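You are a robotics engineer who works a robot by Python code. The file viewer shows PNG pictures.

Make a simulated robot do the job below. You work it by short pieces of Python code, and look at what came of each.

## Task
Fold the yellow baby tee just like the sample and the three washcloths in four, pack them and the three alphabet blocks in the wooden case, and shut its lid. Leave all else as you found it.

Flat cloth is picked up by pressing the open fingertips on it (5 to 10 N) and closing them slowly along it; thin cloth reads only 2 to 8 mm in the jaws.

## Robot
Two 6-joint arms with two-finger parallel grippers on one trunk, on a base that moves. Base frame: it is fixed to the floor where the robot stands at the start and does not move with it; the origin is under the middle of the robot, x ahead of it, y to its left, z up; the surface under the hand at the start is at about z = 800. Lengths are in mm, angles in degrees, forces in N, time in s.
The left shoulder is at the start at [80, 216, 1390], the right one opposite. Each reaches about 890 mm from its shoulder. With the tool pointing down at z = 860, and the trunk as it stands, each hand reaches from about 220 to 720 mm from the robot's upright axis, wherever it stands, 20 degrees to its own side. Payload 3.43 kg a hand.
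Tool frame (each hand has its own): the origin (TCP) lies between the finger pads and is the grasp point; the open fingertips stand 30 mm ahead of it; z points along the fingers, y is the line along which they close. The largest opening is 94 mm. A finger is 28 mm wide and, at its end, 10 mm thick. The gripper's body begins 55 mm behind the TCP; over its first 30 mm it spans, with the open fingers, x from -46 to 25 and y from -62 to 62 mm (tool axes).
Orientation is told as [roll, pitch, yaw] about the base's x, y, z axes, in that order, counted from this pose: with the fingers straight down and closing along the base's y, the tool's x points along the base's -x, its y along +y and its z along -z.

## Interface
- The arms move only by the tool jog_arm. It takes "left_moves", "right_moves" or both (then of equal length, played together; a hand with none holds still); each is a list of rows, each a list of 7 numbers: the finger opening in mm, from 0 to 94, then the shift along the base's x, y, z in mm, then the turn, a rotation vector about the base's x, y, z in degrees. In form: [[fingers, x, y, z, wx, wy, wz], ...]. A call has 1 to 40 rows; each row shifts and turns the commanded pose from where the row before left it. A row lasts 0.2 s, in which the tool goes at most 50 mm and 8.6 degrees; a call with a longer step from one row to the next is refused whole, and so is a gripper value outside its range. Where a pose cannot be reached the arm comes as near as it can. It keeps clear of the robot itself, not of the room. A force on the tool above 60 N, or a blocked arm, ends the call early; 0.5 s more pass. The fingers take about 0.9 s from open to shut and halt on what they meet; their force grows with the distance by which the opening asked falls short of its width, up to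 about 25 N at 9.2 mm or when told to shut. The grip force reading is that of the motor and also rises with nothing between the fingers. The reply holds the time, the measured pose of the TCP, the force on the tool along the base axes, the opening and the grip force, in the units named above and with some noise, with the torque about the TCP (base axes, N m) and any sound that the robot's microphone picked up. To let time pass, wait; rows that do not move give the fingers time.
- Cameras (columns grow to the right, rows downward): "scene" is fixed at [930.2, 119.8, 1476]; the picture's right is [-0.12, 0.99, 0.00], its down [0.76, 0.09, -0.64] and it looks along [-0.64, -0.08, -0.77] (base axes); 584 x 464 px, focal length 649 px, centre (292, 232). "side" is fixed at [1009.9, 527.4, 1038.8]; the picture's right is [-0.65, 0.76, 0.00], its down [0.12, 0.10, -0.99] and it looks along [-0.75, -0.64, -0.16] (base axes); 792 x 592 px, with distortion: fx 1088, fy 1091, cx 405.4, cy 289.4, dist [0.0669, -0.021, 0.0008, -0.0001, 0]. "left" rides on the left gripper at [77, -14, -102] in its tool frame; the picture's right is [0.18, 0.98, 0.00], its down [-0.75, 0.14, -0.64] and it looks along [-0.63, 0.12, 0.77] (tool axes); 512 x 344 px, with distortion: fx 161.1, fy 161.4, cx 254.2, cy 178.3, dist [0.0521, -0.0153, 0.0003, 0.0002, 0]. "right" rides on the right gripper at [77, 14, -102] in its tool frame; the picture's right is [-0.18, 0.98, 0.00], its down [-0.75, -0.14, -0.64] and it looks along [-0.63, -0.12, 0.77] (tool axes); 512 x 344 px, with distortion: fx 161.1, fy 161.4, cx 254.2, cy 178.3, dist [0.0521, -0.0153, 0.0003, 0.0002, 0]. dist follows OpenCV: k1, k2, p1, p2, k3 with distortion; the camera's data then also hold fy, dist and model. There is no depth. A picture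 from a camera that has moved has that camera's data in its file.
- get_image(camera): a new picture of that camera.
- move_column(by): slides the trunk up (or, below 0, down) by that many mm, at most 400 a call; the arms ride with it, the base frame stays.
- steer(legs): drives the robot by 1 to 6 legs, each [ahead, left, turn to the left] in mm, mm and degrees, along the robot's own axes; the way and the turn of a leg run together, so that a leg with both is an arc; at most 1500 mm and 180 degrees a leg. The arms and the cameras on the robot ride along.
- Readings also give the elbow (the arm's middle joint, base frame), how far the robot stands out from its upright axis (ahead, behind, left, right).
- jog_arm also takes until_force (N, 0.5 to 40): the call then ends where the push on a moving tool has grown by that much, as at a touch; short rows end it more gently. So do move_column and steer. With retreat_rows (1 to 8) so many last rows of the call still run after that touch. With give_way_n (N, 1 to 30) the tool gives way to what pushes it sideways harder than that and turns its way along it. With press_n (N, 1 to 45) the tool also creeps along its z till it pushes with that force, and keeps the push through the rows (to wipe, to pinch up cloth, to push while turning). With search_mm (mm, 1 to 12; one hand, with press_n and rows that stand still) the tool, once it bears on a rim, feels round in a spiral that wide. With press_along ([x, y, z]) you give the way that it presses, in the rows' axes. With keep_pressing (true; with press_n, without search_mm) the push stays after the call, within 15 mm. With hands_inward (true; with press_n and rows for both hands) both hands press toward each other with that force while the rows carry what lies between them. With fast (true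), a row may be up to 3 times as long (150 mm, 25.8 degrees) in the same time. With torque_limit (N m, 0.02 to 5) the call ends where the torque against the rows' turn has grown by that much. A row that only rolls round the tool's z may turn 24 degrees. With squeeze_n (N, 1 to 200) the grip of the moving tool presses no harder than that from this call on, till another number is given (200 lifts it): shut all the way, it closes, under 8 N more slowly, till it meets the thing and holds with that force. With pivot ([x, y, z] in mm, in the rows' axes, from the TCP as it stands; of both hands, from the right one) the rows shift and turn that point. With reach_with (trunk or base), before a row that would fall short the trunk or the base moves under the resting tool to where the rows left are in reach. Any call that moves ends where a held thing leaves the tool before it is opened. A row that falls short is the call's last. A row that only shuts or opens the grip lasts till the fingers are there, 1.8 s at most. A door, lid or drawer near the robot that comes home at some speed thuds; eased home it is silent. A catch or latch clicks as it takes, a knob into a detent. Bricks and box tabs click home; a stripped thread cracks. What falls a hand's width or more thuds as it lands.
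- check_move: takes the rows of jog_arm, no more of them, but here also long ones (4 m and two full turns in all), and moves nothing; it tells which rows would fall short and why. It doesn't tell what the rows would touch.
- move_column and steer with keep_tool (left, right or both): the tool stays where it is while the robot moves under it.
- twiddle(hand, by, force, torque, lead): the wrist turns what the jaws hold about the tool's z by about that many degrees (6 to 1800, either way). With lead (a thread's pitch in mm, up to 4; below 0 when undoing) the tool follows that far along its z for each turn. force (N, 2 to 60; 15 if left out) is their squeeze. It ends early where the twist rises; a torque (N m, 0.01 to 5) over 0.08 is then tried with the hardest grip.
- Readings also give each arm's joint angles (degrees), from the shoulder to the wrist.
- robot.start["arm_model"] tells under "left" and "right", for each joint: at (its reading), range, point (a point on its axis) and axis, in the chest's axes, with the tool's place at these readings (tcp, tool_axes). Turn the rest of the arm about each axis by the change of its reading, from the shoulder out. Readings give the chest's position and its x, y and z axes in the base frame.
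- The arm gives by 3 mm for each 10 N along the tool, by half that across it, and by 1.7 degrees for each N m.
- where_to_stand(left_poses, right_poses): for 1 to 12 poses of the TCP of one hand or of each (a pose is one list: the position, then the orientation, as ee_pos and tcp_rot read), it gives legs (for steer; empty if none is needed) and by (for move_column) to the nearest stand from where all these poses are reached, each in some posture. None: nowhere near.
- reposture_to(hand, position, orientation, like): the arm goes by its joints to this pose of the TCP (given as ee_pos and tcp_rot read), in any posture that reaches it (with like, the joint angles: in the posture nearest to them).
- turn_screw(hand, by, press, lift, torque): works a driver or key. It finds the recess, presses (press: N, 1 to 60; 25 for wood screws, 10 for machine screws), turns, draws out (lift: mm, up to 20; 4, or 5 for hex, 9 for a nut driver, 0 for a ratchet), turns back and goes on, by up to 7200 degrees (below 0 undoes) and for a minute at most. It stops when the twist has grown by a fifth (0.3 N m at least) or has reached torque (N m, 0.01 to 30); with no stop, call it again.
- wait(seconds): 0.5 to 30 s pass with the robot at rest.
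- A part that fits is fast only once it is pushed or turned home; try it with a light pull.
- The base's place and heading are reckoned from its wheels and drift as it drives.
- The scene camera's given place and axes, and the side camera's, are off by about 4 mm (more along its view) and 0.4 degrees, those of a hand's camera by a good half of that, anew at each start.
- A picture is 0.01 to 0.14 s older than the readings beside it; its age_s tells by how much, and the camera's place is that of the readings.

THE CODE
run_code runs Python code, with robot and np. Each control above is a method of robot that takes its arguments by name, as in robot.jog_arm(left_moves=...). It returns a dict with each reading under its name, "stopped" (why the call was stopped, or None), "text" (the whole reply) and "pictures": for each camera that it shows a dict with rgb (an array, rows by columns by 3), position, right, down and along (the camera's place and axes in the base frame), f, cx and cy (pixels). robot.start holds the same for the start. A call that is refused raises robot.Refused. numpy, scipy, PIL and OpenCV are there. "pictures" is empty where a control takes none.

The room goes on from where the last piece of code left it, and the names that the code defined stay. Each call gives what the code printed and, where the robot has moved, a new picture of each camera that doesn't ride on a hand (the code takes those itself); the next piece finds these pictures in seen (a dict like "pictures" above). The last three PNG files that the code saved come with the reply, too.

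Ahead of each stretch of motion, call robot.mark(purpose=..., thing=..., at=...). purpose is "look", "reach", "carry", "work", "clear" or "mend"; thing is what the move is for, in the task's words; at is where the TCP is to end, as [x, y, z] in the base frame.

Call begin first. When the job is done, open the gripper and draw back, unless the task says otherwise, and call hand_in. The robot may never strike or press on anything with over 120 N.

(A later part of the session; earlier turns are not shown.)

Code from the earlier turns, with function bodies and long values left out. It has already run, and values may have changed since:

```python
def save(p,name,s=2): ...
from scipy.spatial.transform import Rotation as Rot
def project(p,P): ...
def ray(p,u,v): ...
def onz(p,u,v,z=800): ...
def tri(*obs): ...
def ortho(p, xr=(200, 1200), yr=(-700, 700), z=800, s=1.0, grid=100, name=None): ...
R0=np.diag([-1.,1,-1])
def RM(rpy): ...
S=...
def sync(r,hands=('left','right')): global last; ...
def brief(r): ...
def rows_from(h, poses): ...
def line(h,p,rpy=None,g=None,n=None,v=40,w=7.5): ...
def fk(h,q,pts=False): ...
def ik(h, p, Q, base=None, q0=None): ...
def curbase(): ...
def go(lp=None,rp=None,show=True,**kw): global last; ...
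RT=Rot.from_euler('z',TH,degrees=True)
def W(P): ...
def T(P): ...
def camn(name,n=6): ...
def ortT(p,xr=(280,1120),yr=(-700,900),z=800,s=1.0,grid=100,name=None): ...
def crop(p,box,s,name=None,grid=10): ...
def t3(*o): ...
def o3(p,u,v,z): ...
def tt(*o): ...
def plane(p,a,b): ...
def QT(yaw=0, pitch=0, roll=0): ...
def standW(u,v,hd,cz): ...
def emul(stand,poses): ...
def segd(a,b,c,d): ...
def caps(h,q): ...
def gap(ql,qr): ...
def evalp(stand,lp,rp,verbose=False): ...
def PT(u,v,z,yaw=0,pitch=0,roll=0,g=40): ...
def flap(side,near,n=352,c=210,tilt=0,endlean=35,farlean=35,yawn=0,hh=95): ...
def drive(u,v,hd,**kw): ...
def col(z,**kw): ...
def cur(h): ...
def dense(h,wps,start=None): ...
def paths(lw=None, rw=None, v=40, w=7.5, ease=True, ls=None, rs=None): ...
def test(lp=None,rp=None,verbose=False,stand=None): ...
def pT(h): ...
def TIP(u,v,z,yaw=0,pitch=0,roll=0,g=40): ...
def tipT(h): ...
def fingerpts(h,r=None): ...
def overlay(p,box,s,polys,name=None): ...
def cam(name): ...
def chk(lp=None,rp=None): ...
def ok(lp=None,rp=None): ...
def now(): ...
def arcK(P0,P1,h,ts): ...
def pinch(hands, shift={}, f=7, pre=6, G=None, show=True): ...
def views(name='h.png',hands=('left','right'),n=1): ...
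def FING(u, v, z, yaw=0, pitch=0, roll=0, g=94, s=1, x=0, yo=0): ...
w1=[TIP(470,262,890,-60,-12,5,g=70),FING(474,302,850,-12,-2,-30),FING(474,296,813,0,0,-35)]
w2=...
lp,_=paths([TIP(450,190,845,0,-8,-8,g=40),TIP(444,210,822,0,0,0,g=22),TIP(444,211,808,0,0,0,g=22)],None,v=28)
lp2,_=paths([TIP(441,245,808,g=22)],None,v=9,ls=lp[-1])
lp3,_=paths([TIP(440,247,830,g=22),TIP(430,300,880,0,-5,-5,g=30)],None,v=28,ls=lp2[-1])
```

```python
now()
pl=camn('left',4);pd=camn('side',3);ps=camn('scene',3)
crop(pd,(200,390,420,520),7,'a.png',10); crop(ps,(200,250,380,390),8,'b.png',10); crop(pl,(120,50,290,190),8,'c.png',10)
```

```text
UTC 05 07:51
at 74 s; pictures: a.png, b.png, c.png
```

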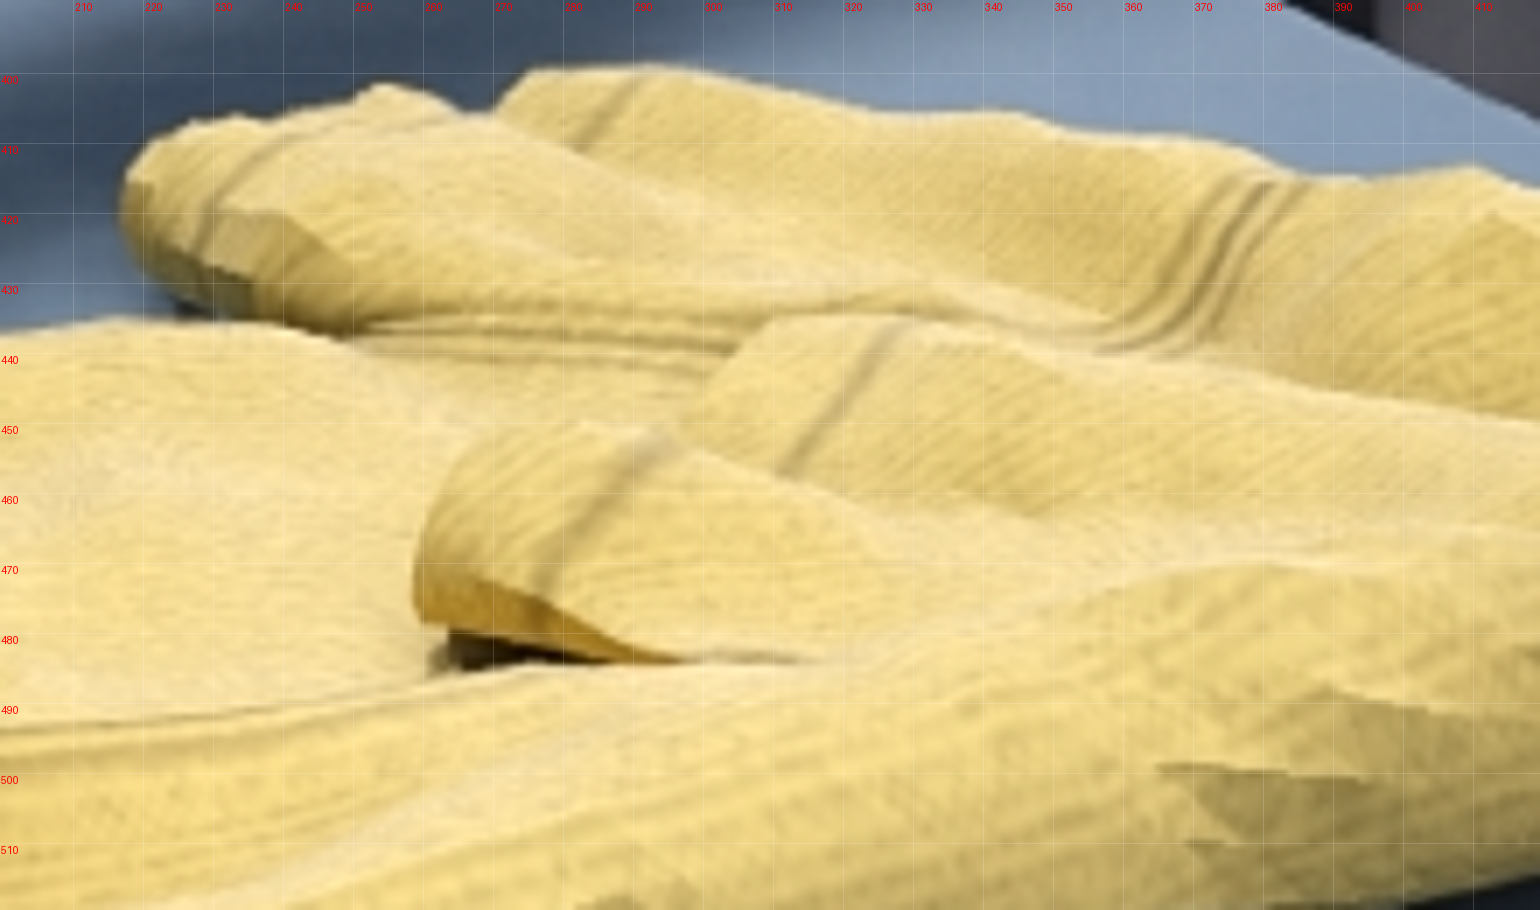

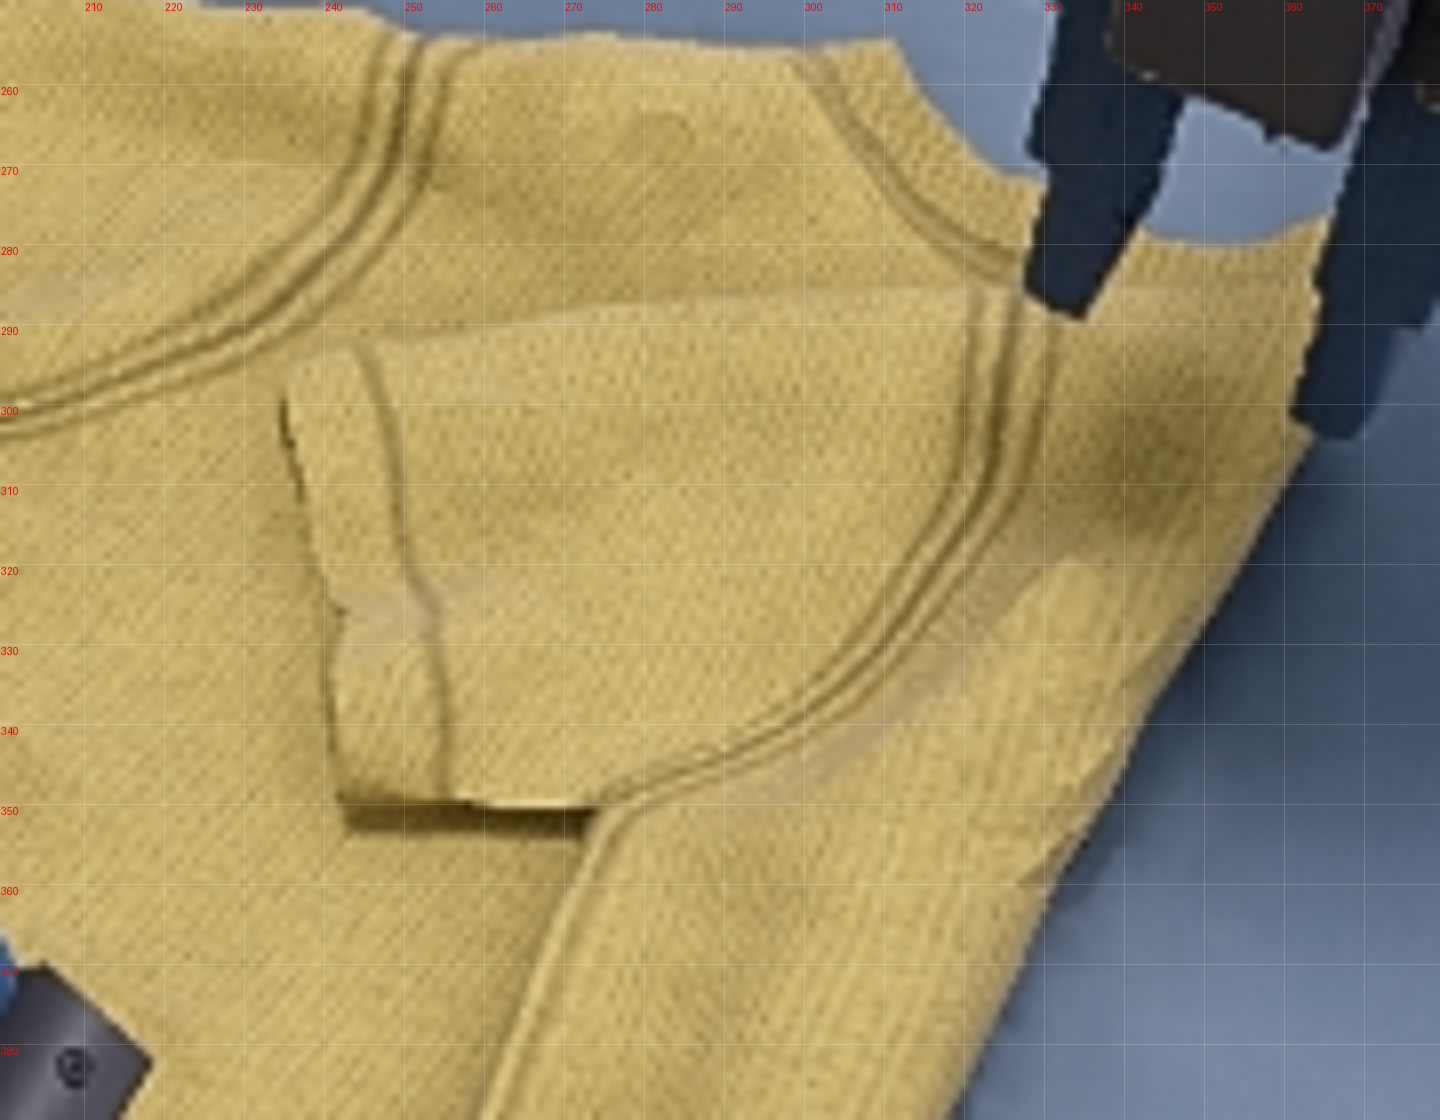

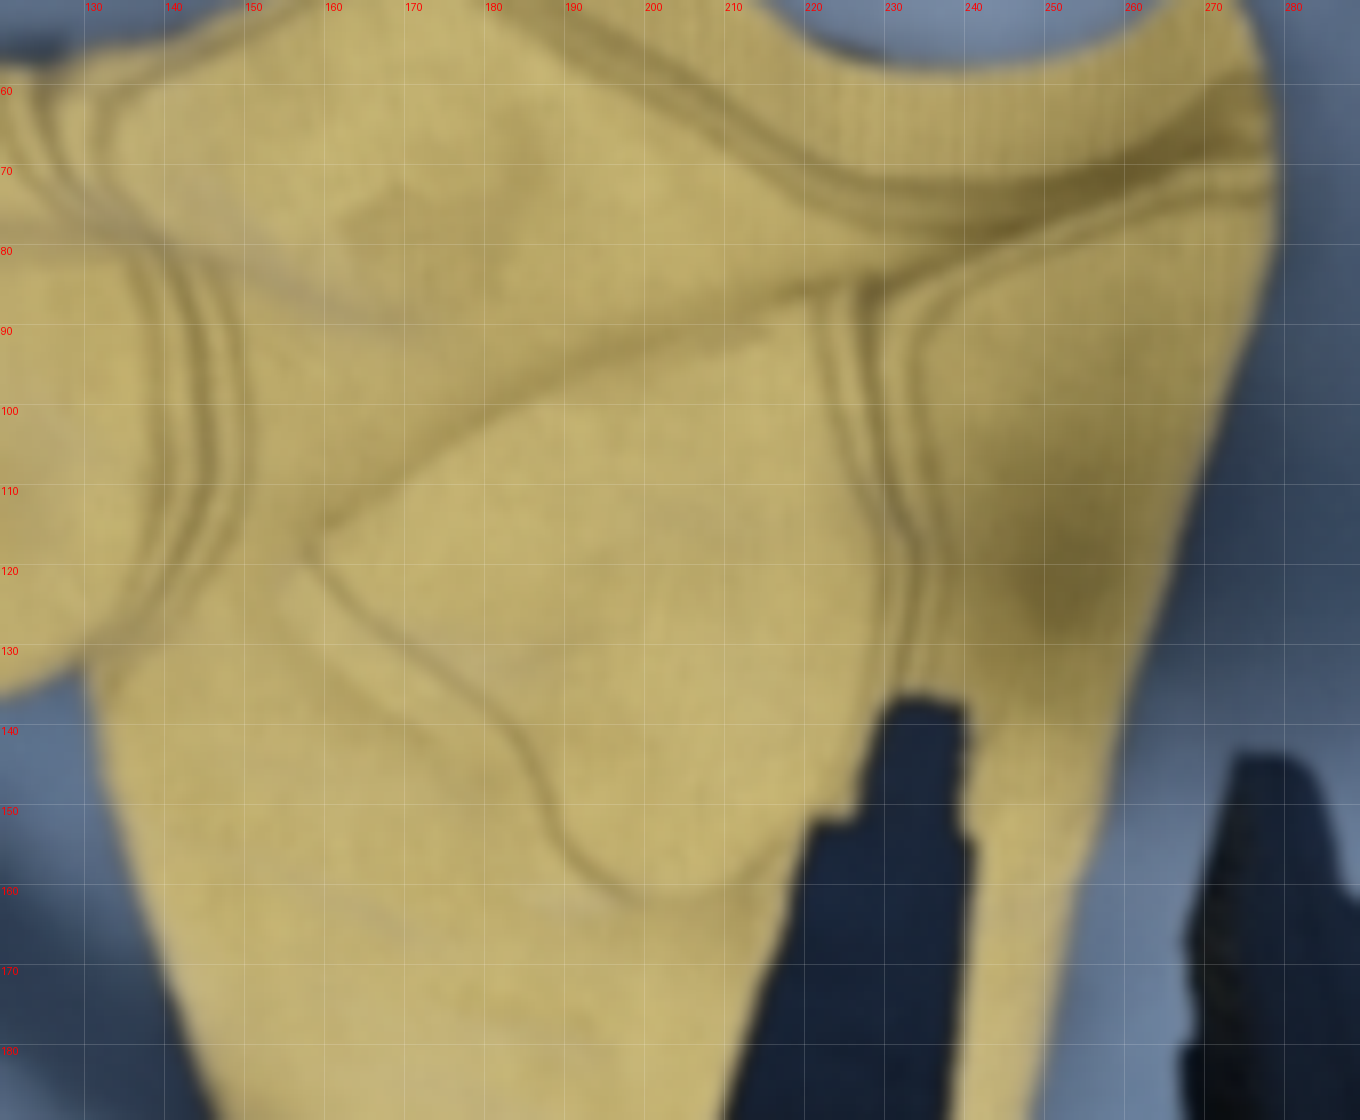

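```python
print('cuff lower corner',tt((ps,241.5,350),(pd,259,473)))
print('cuff lower seam',tt((ps,255,349.5),(pd,276.5,473)))
print('cuff mid seam',tt((ps,253,327),(pd,294,453),(pl,183,139)))
print('cuff top seam',tt((ps,244.5,292.5),(pd,329,435),(pl,157.5,117)))
print('shoulder seam top',tt((ps,326,286),(pl,227,86)))
print('right shoulder',tt((ps,251.5,254),(pd,381,415),(pl,125,59)))
print('right cuff top seam',tt((ps,175,248),(pd,292,399)))
ortT(pl,xr=(330,630),yr=(20,360),s=3.5,grid=20,z=812,name='a.png')
```

```text
cuff lower corner (array([522., 207., 811.]), [0.3, 0.3])
cuff lower seam (array([516., 221., 814.]), [0.2, 0.2])
cuff mid seam (array([488., 199., 811.]), [4.3, 7.9, 6.3])
cuff top seam (array([454., 173., 816.]), [0.8, 1.9, 2.1])
shoulder seam top (array([399., 259., 814.]), [0.6, 0.6])
right shoulder (array([400., 153., 817.]), [2.0, 4.0, 4.3])
right cuff top seam (array([431.,  56., 812.]), [0.6, 0.6])
at 74 s; pictures: a.png
```

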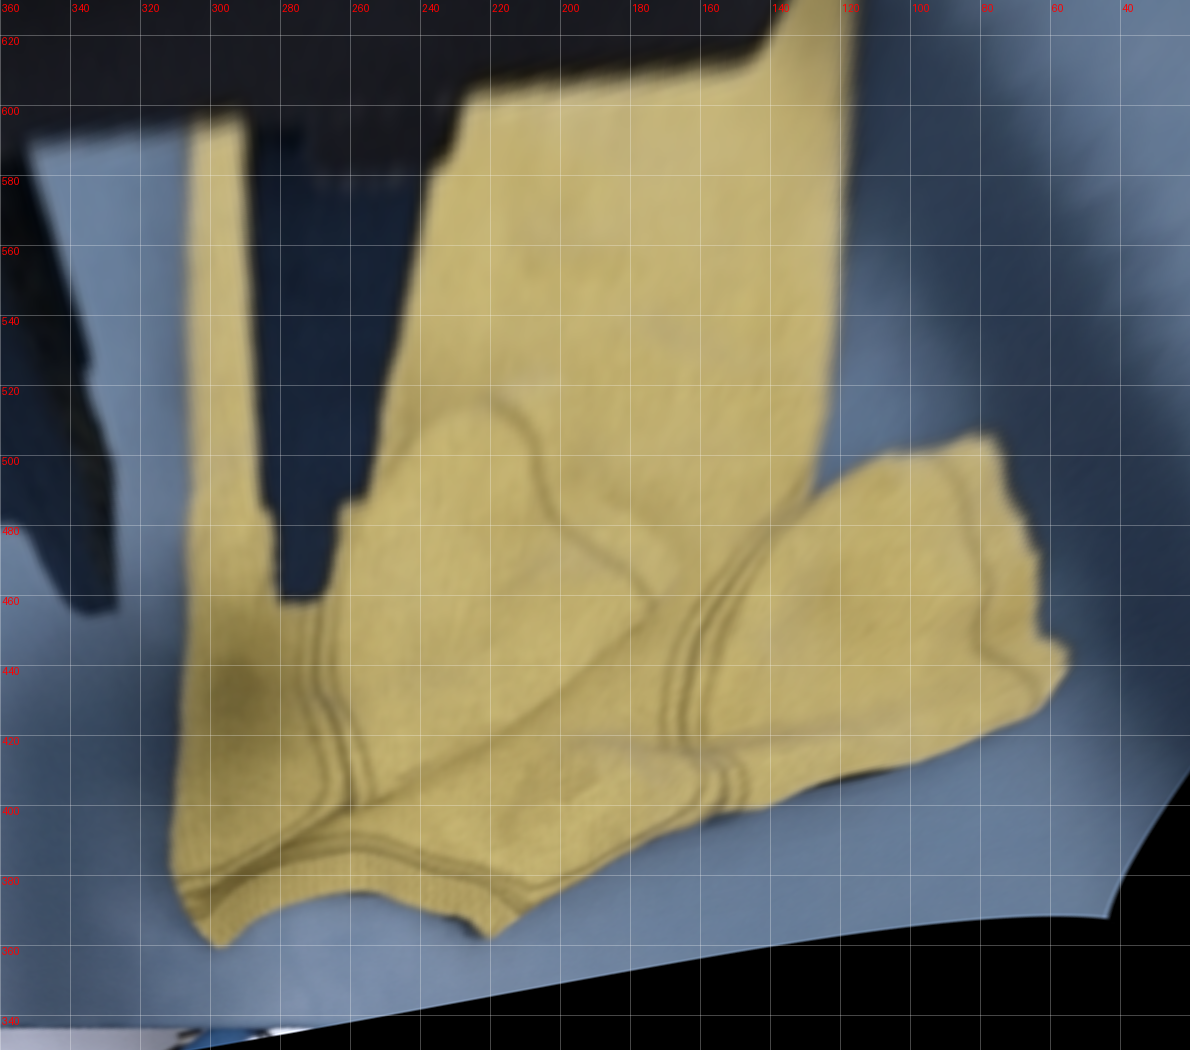

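```python
robot.mark(purpose='clear',thing='yellow baby tee',at=list(TIP(600,90,880,90,0,40)[0]))
rp=[TIP(657,280,834,92,0,49,g=0),TIP(657,278,832,92,0,51,g=0)]
rp+=[(rp[-1][0],rp[-1][1],26)]
rp2,=paths(None,[TIP(657,250,836,92,0,50,g=30),TIP(650,200,855,92,0,46,g=34),TIP(610,100,885,90,0,35,g=40)],v=24,rs=rp[-1])[1:]
if ok(None,rp+rp2):
    r=go(None,rp+rp2)
    views(); ps=camn('scene',2); ortT(ps,xr=(300,780),yr=(-60,500),s=2.5,grid=50,z=810,name='a.png')
```

```text
rows 12 ik err 0.0 gap 138 []
t 82.0 stopped None base [161.0, 48.3, -5.0] chest [158.9, 46.3, 1362.2]
  left [503.4, 143.0, 907.0] [-4.8, -4.8, -19.2] F [0.3, 0.2, 0.2] w 29.7 gf 0.0 q [-16.0, -13.4, 0.0, 130.1, 5.0, -111.6, 3.4]
  right [601.3, -125.9, 906.5] [0.1, -35.2, 70.6] F [-0.1, -0.6, 0.6] w 39.9 gf 0.0 q [5.5, -0.1, 0.0, 110.2, 35.5, -101.3, -71.0]
at 82 s; pictures: scene, side, h.png, a.png
```

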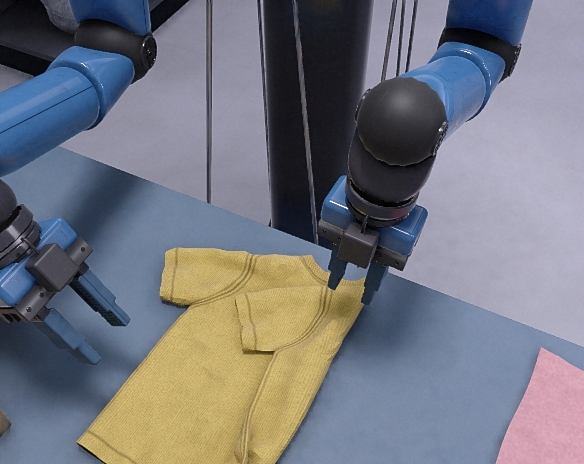

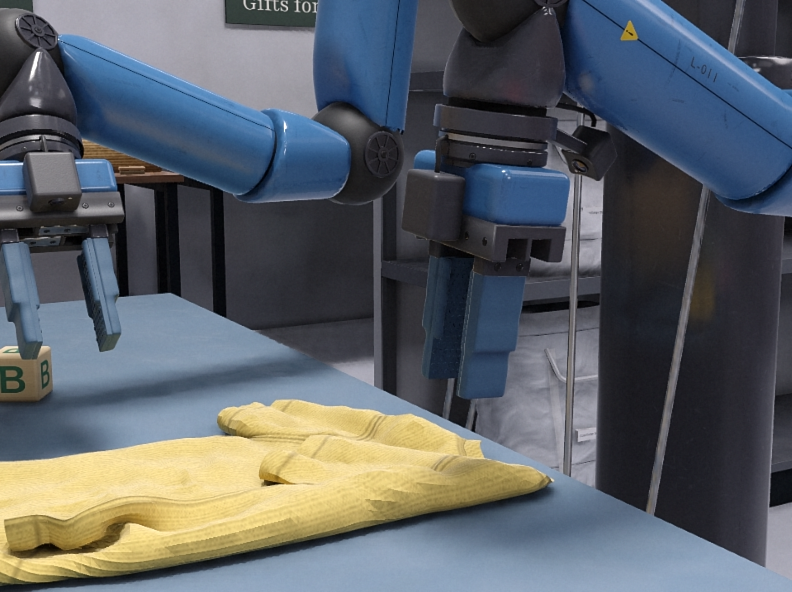

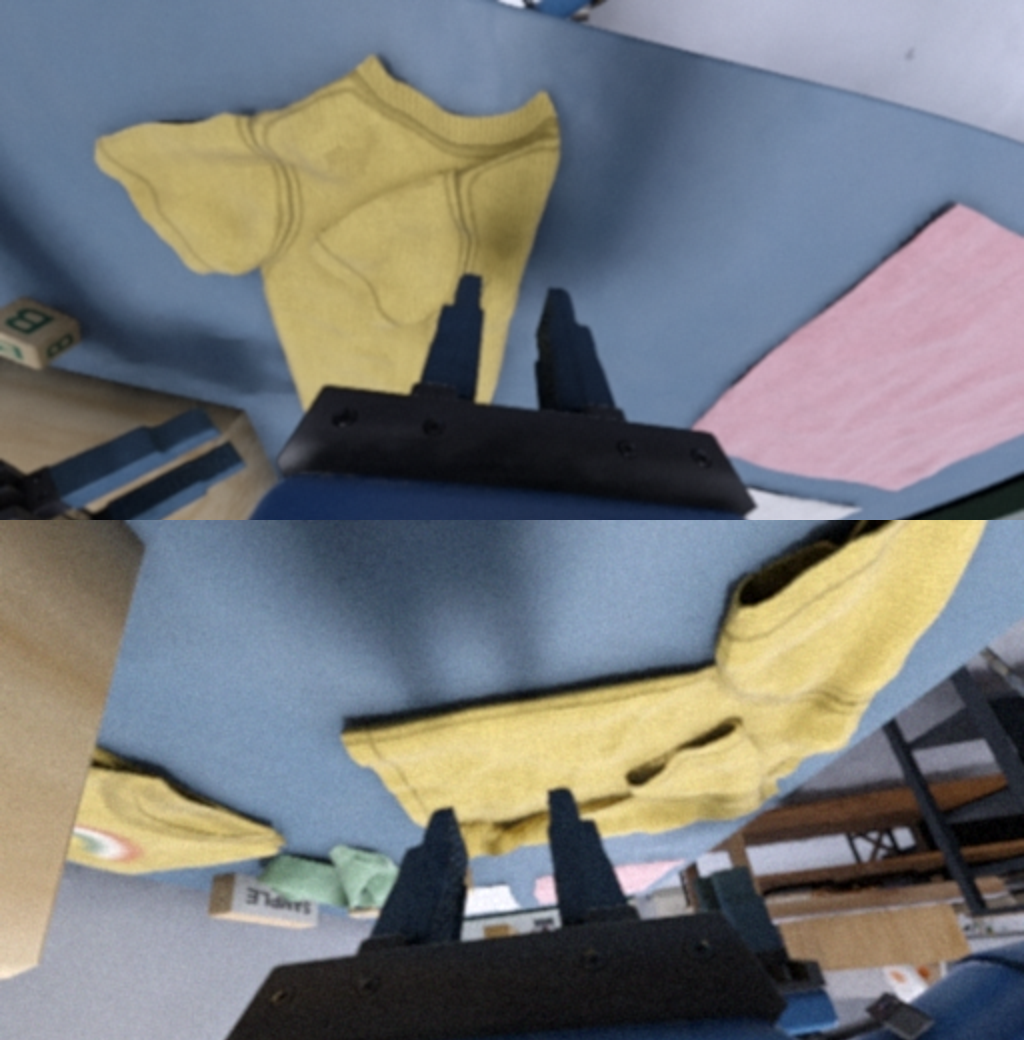

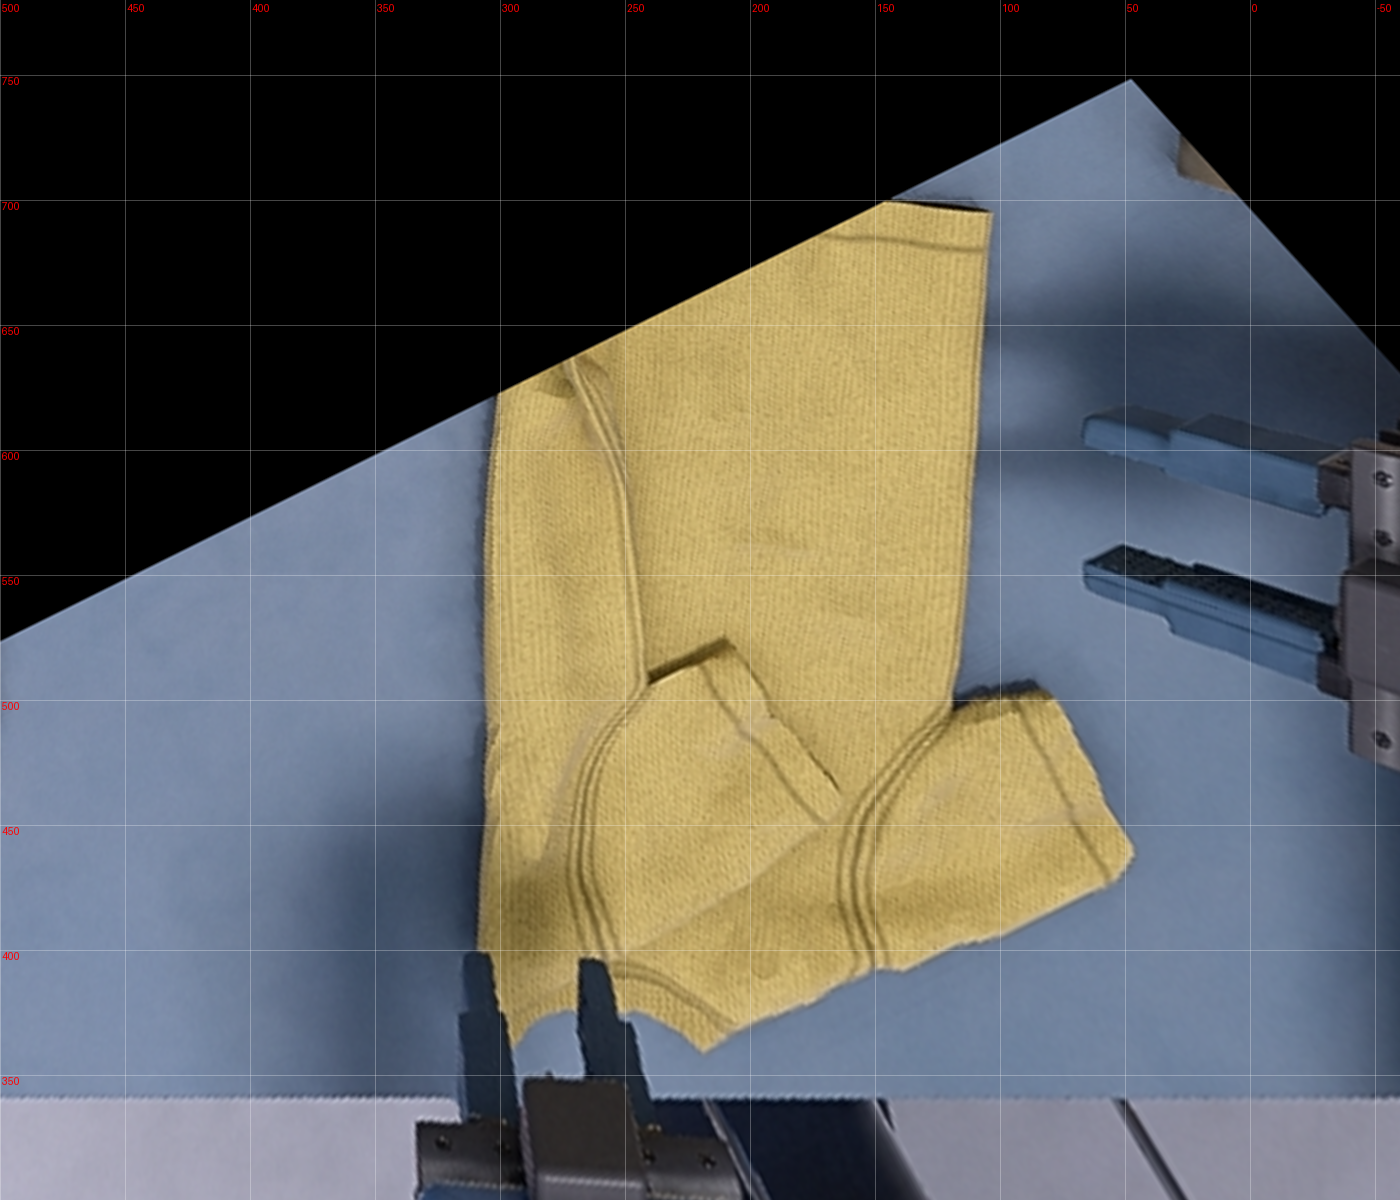

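```python
robot.mark(purpose='mend',thing='yellow baby tee',at=list(FING(660,325,862,0,0,-30)[0]))
lp,_=paths([FING(660,325,862,0,0,-30)],None,v=36)
if ok(lp):
    r=go(lp)
    pl=camn('left',3); ortT(pl,xr=(520,780),yr=(80,420),s=3.5,grid=20,z=812,name='a.png'); views(hands=('left',))
```

```text
rows 8 ik err 0.0 gap 157 []
t 84.1 stopped None base [161.0, 48.3, -5.0] chest [158.9, 46.3, 1362.2]
  left [721.9, 62.2, 908.9] [-30.0, 0.0, -19.5] F [-0.9, -0.1, 1.3] w 93.9 gf 0.0 q [-6.0, 25.8, 0.0, 77.1, 30.8, -105.5, -1.0]
  right [601.5, -125.6, 906.5] [0.1, -35.2, 70.6] F [-0.5, -0.8, -0.2] w 39.9 gf 0.1 q [5.4, 0.0, 0.0, 110.1, 35.5, -101.3, -71.0]
at 84 s; pictures: scene, side, a.png, h.png
```

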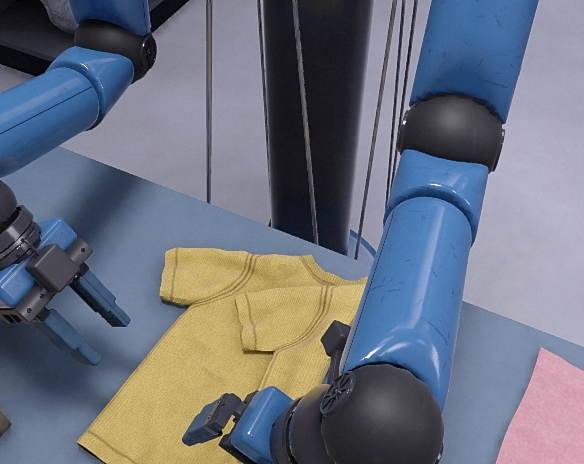

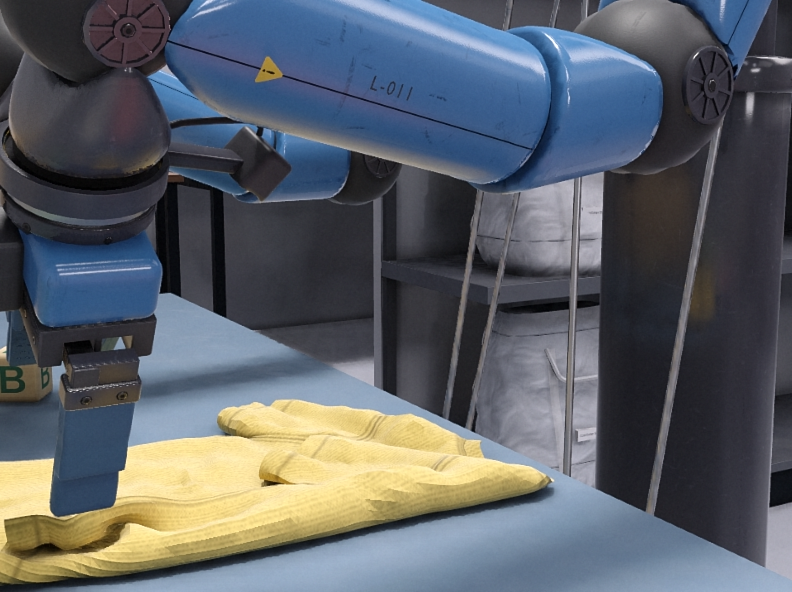

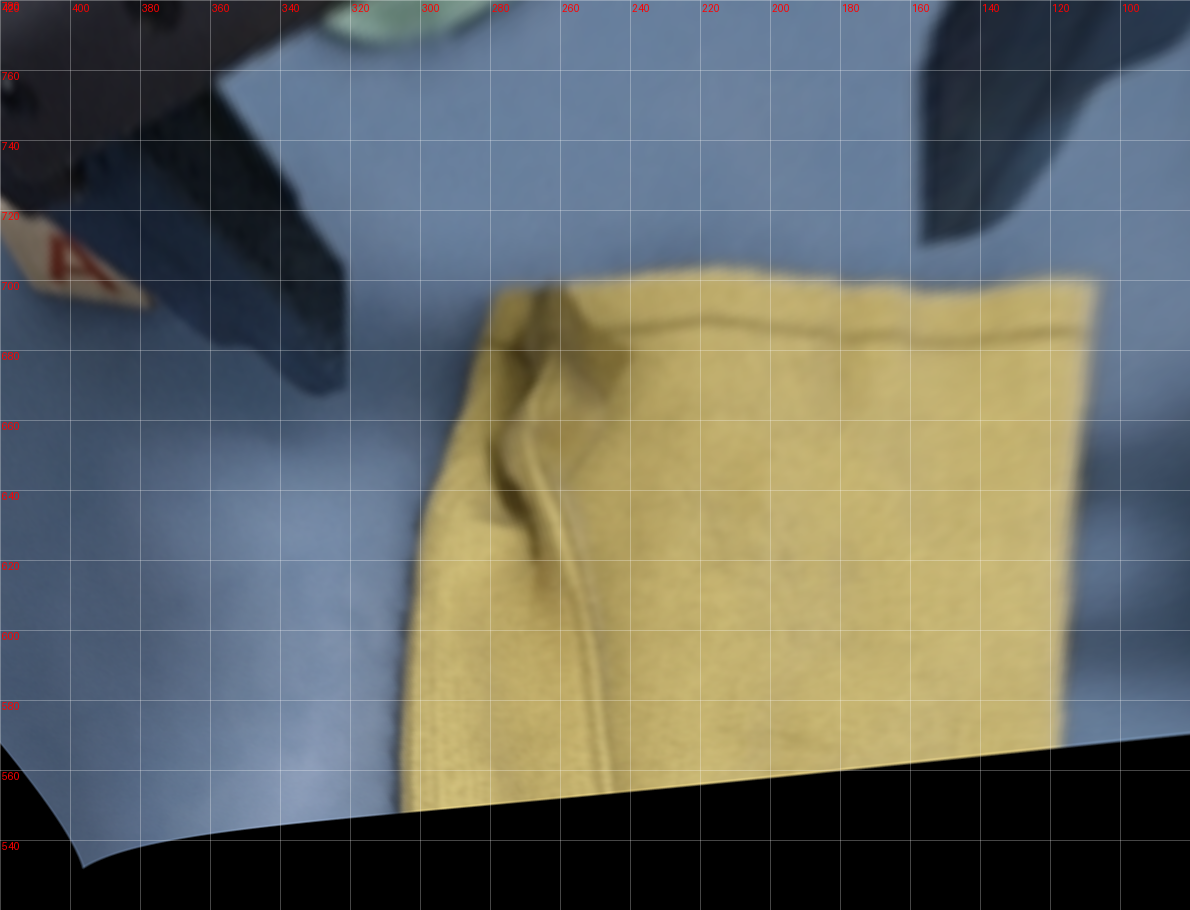

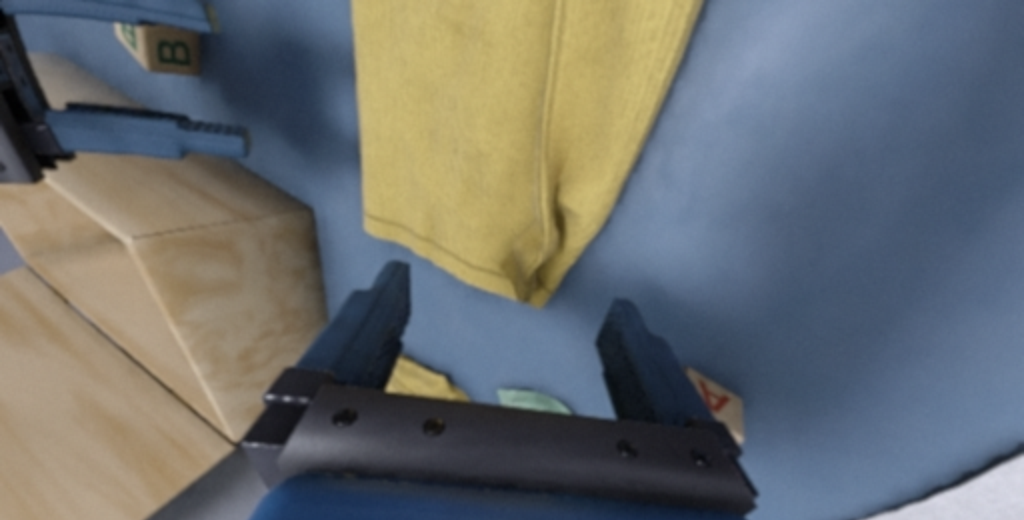

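```python
pd=camn('side',3); pr=camn('right',4)
crop(pd,(0,470,180,592),8,'a.png',10); crop(pl,(230,80,310,165),12,'b.png',5); crop(pr,(190,120,300,180),12,'c.png',5)
```

```text
at 84 s; pictures: a.png, b.png, c.png
```

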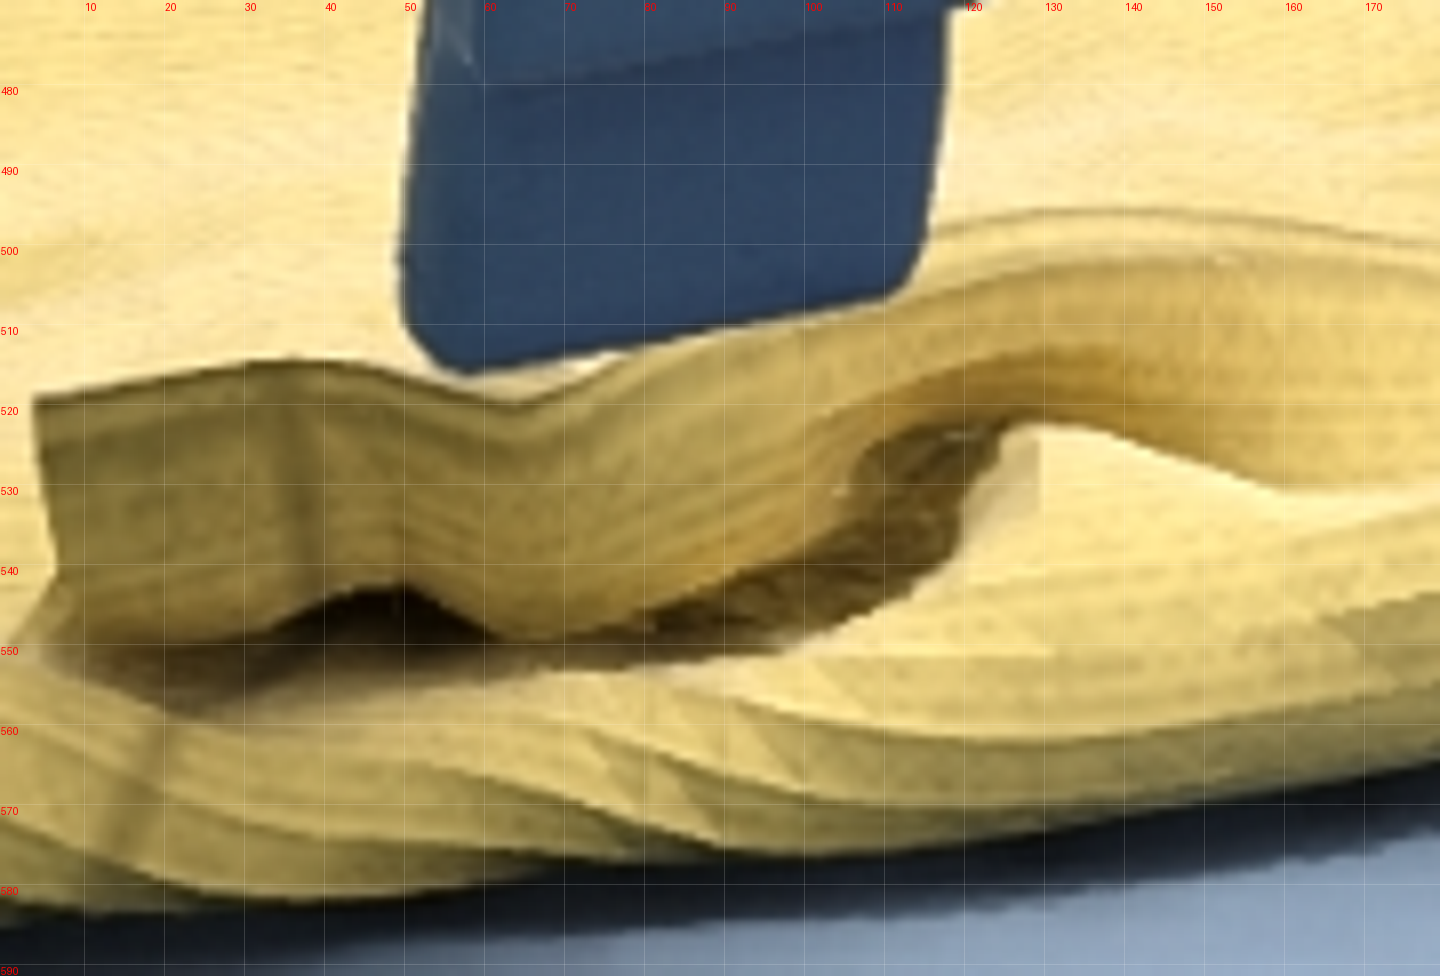

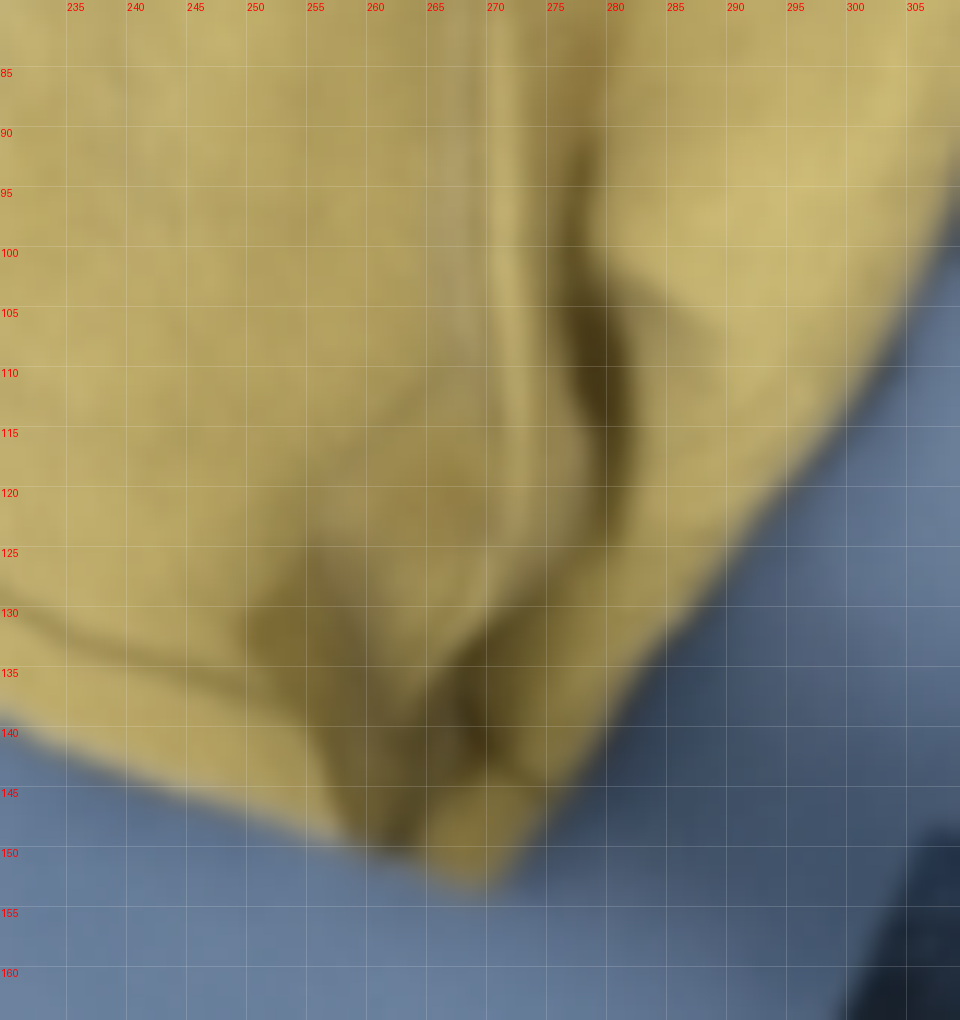

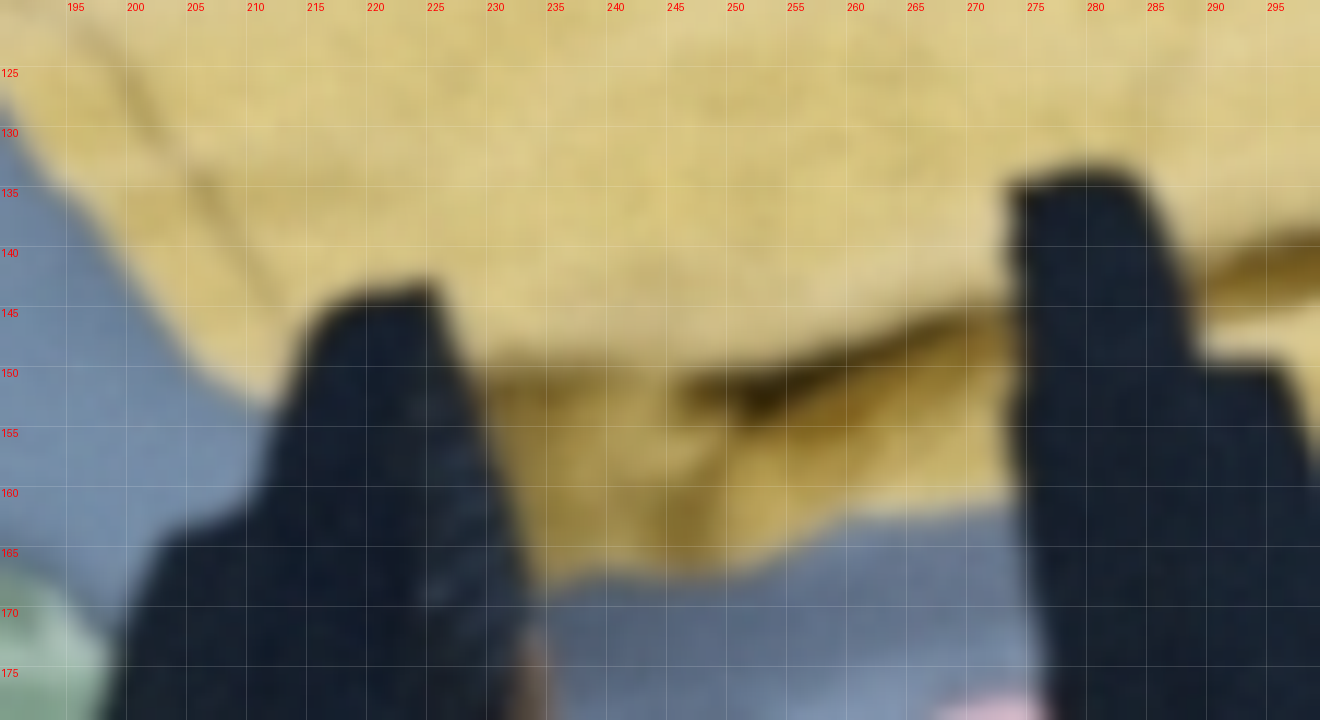

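```python
def QL(yaw,lean=0,side=0):
    # yaw in table axes; lean about the closing axis (+: wrist away from the camera side); side: about the finger's width
    return RT*Rot.from_euler('z',yaw,degrees=True)*Rot.from_euler('y',lean,degrees=True)*Rot.from_euler('x',side,degrees=True)
def TL(u,v,z,yaw,lean=0,side=0,g=40,x=0):
    Q=QL(yaw,lean,side); return (W([u,v,z])-(Q.as_matrix()@R0)@np.array([x,0,30]),Q,g)
print('corner',tt((pd,3.5,519.5),(pl,261,150)),'dip',tt((pd,64,520),(pl,272.5,121)))
robot.mark(purpose='mend',thing='yellow baby tee',at=list(TIP(662,268,814)[0]))
lp,rp=paths([TIP(662,269,862,-8,0,-4,g=48),TIP(662,268,814,-8,0,0,g=46)],[TIP(520,30,890,35,-10,22),TIP(490,10,885,0,-12,22)],v=24)
if ok(lp,rp):
    r=go(lp,rp,show=False); views('h0.png',hands=('left',))
    r=go([(S['left']['p'],S['left']['R'],g) for g in(20,0)]+[(S['left']['p'],S['left']['R'],0)])
    views(hands=('left',))
```

```text
corner (array([685., 271., 834.]), [0.9, 0.9]) dip (array([653., 272., 826.]), [4.7, 4.7])
rows 14 ik err 0.0 gap 167 []
t 89.6 stopped None base [161.0, 48.3, -5.0] chest [158.8, 46.2, 1362.2]
  left [713.4, 32.2, 841.6] [0.0, 0.0, -27.5] F [0.4, 0.3, 2.4] w 5.7 gf 25.1 q [-21.1, 25.3, 0.0, 70.7, 0.0, -96.0, -1.5]
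  right [454.4, -162.2, 908.5] [22.7, -11.3, -24.1] F [0.7, 1.1, 1.1] w 39.9 gf 0.1 q [9.8, -28.2, 0.0, 137.3, 20.6, -93.8, 11.4]
at 90 s; pictures: scene, side, h0.png, h.png
```

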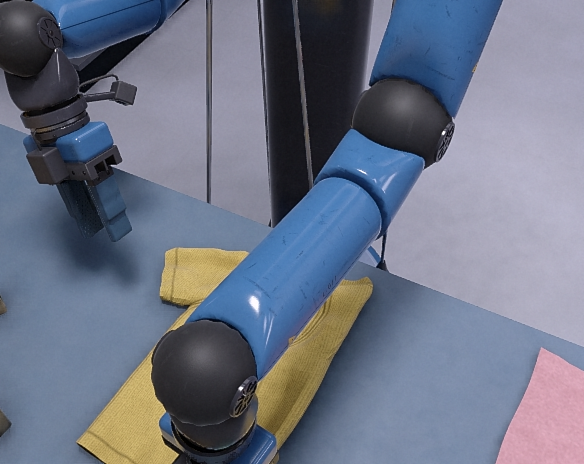

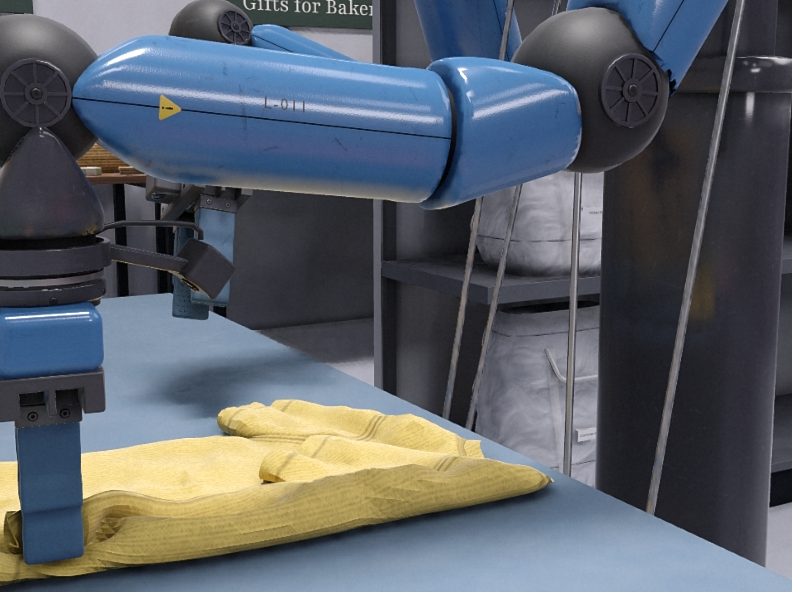

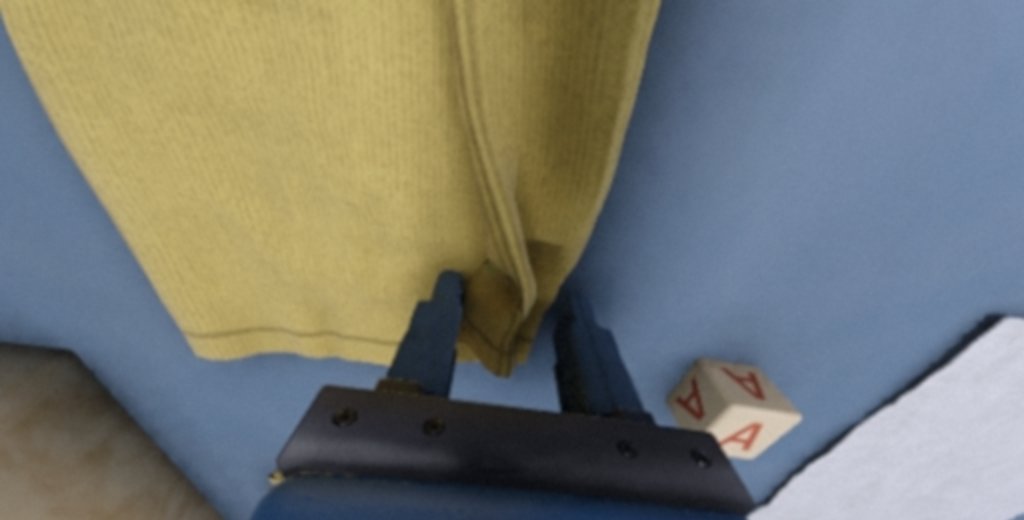

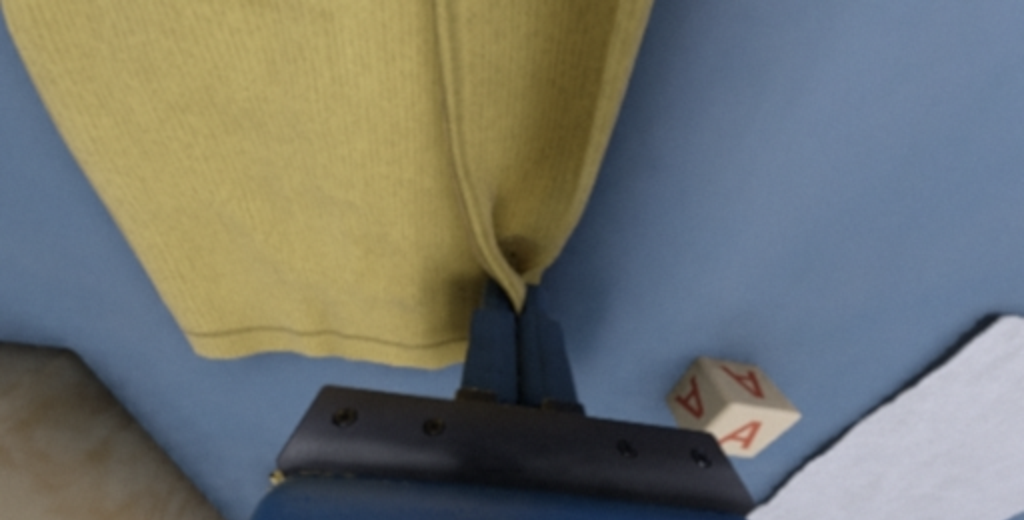

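```python
lp,_=paths([TIP(662,278,836,-8,0,0,g=0),TIP(660,303,850,-6,0,6,g=0)],None,v=14)
if ok(lp):
    r=go(lp)
    pl=camn('left',3); ortT(pl,xr=(520,780),yr=(80,420),s=3.5,grid=20,z=806,name='a.png'); views(hands=('left',))
```

```text
rows 5 ik err 0.0 gap 201 []
t 91.1 stopped None base [161.0, 48.3, -5.0] chest [158.8, 46.3, 1362.2]
  left [722.0, 62.7, 877.3] [6.1, 0.7, -25.8] F [-1.0, -1.1, 0.2] w 5.7 gf 25.0 q [-20.1, 25.0, 0.0, 77.3, -6.3, -102.9, -2.3]
  right [454.4, -162.2, 908.5] [22.7, -11.3, -24.1] F [0.8, 1.0, 1.1] w 39.9 gf 0.0 q [9.8, -28.2, 0.0, 137.3, 20.6, -93.8, 11.4]
at 91 s; pictures: scene, side, a.png, h.png
```

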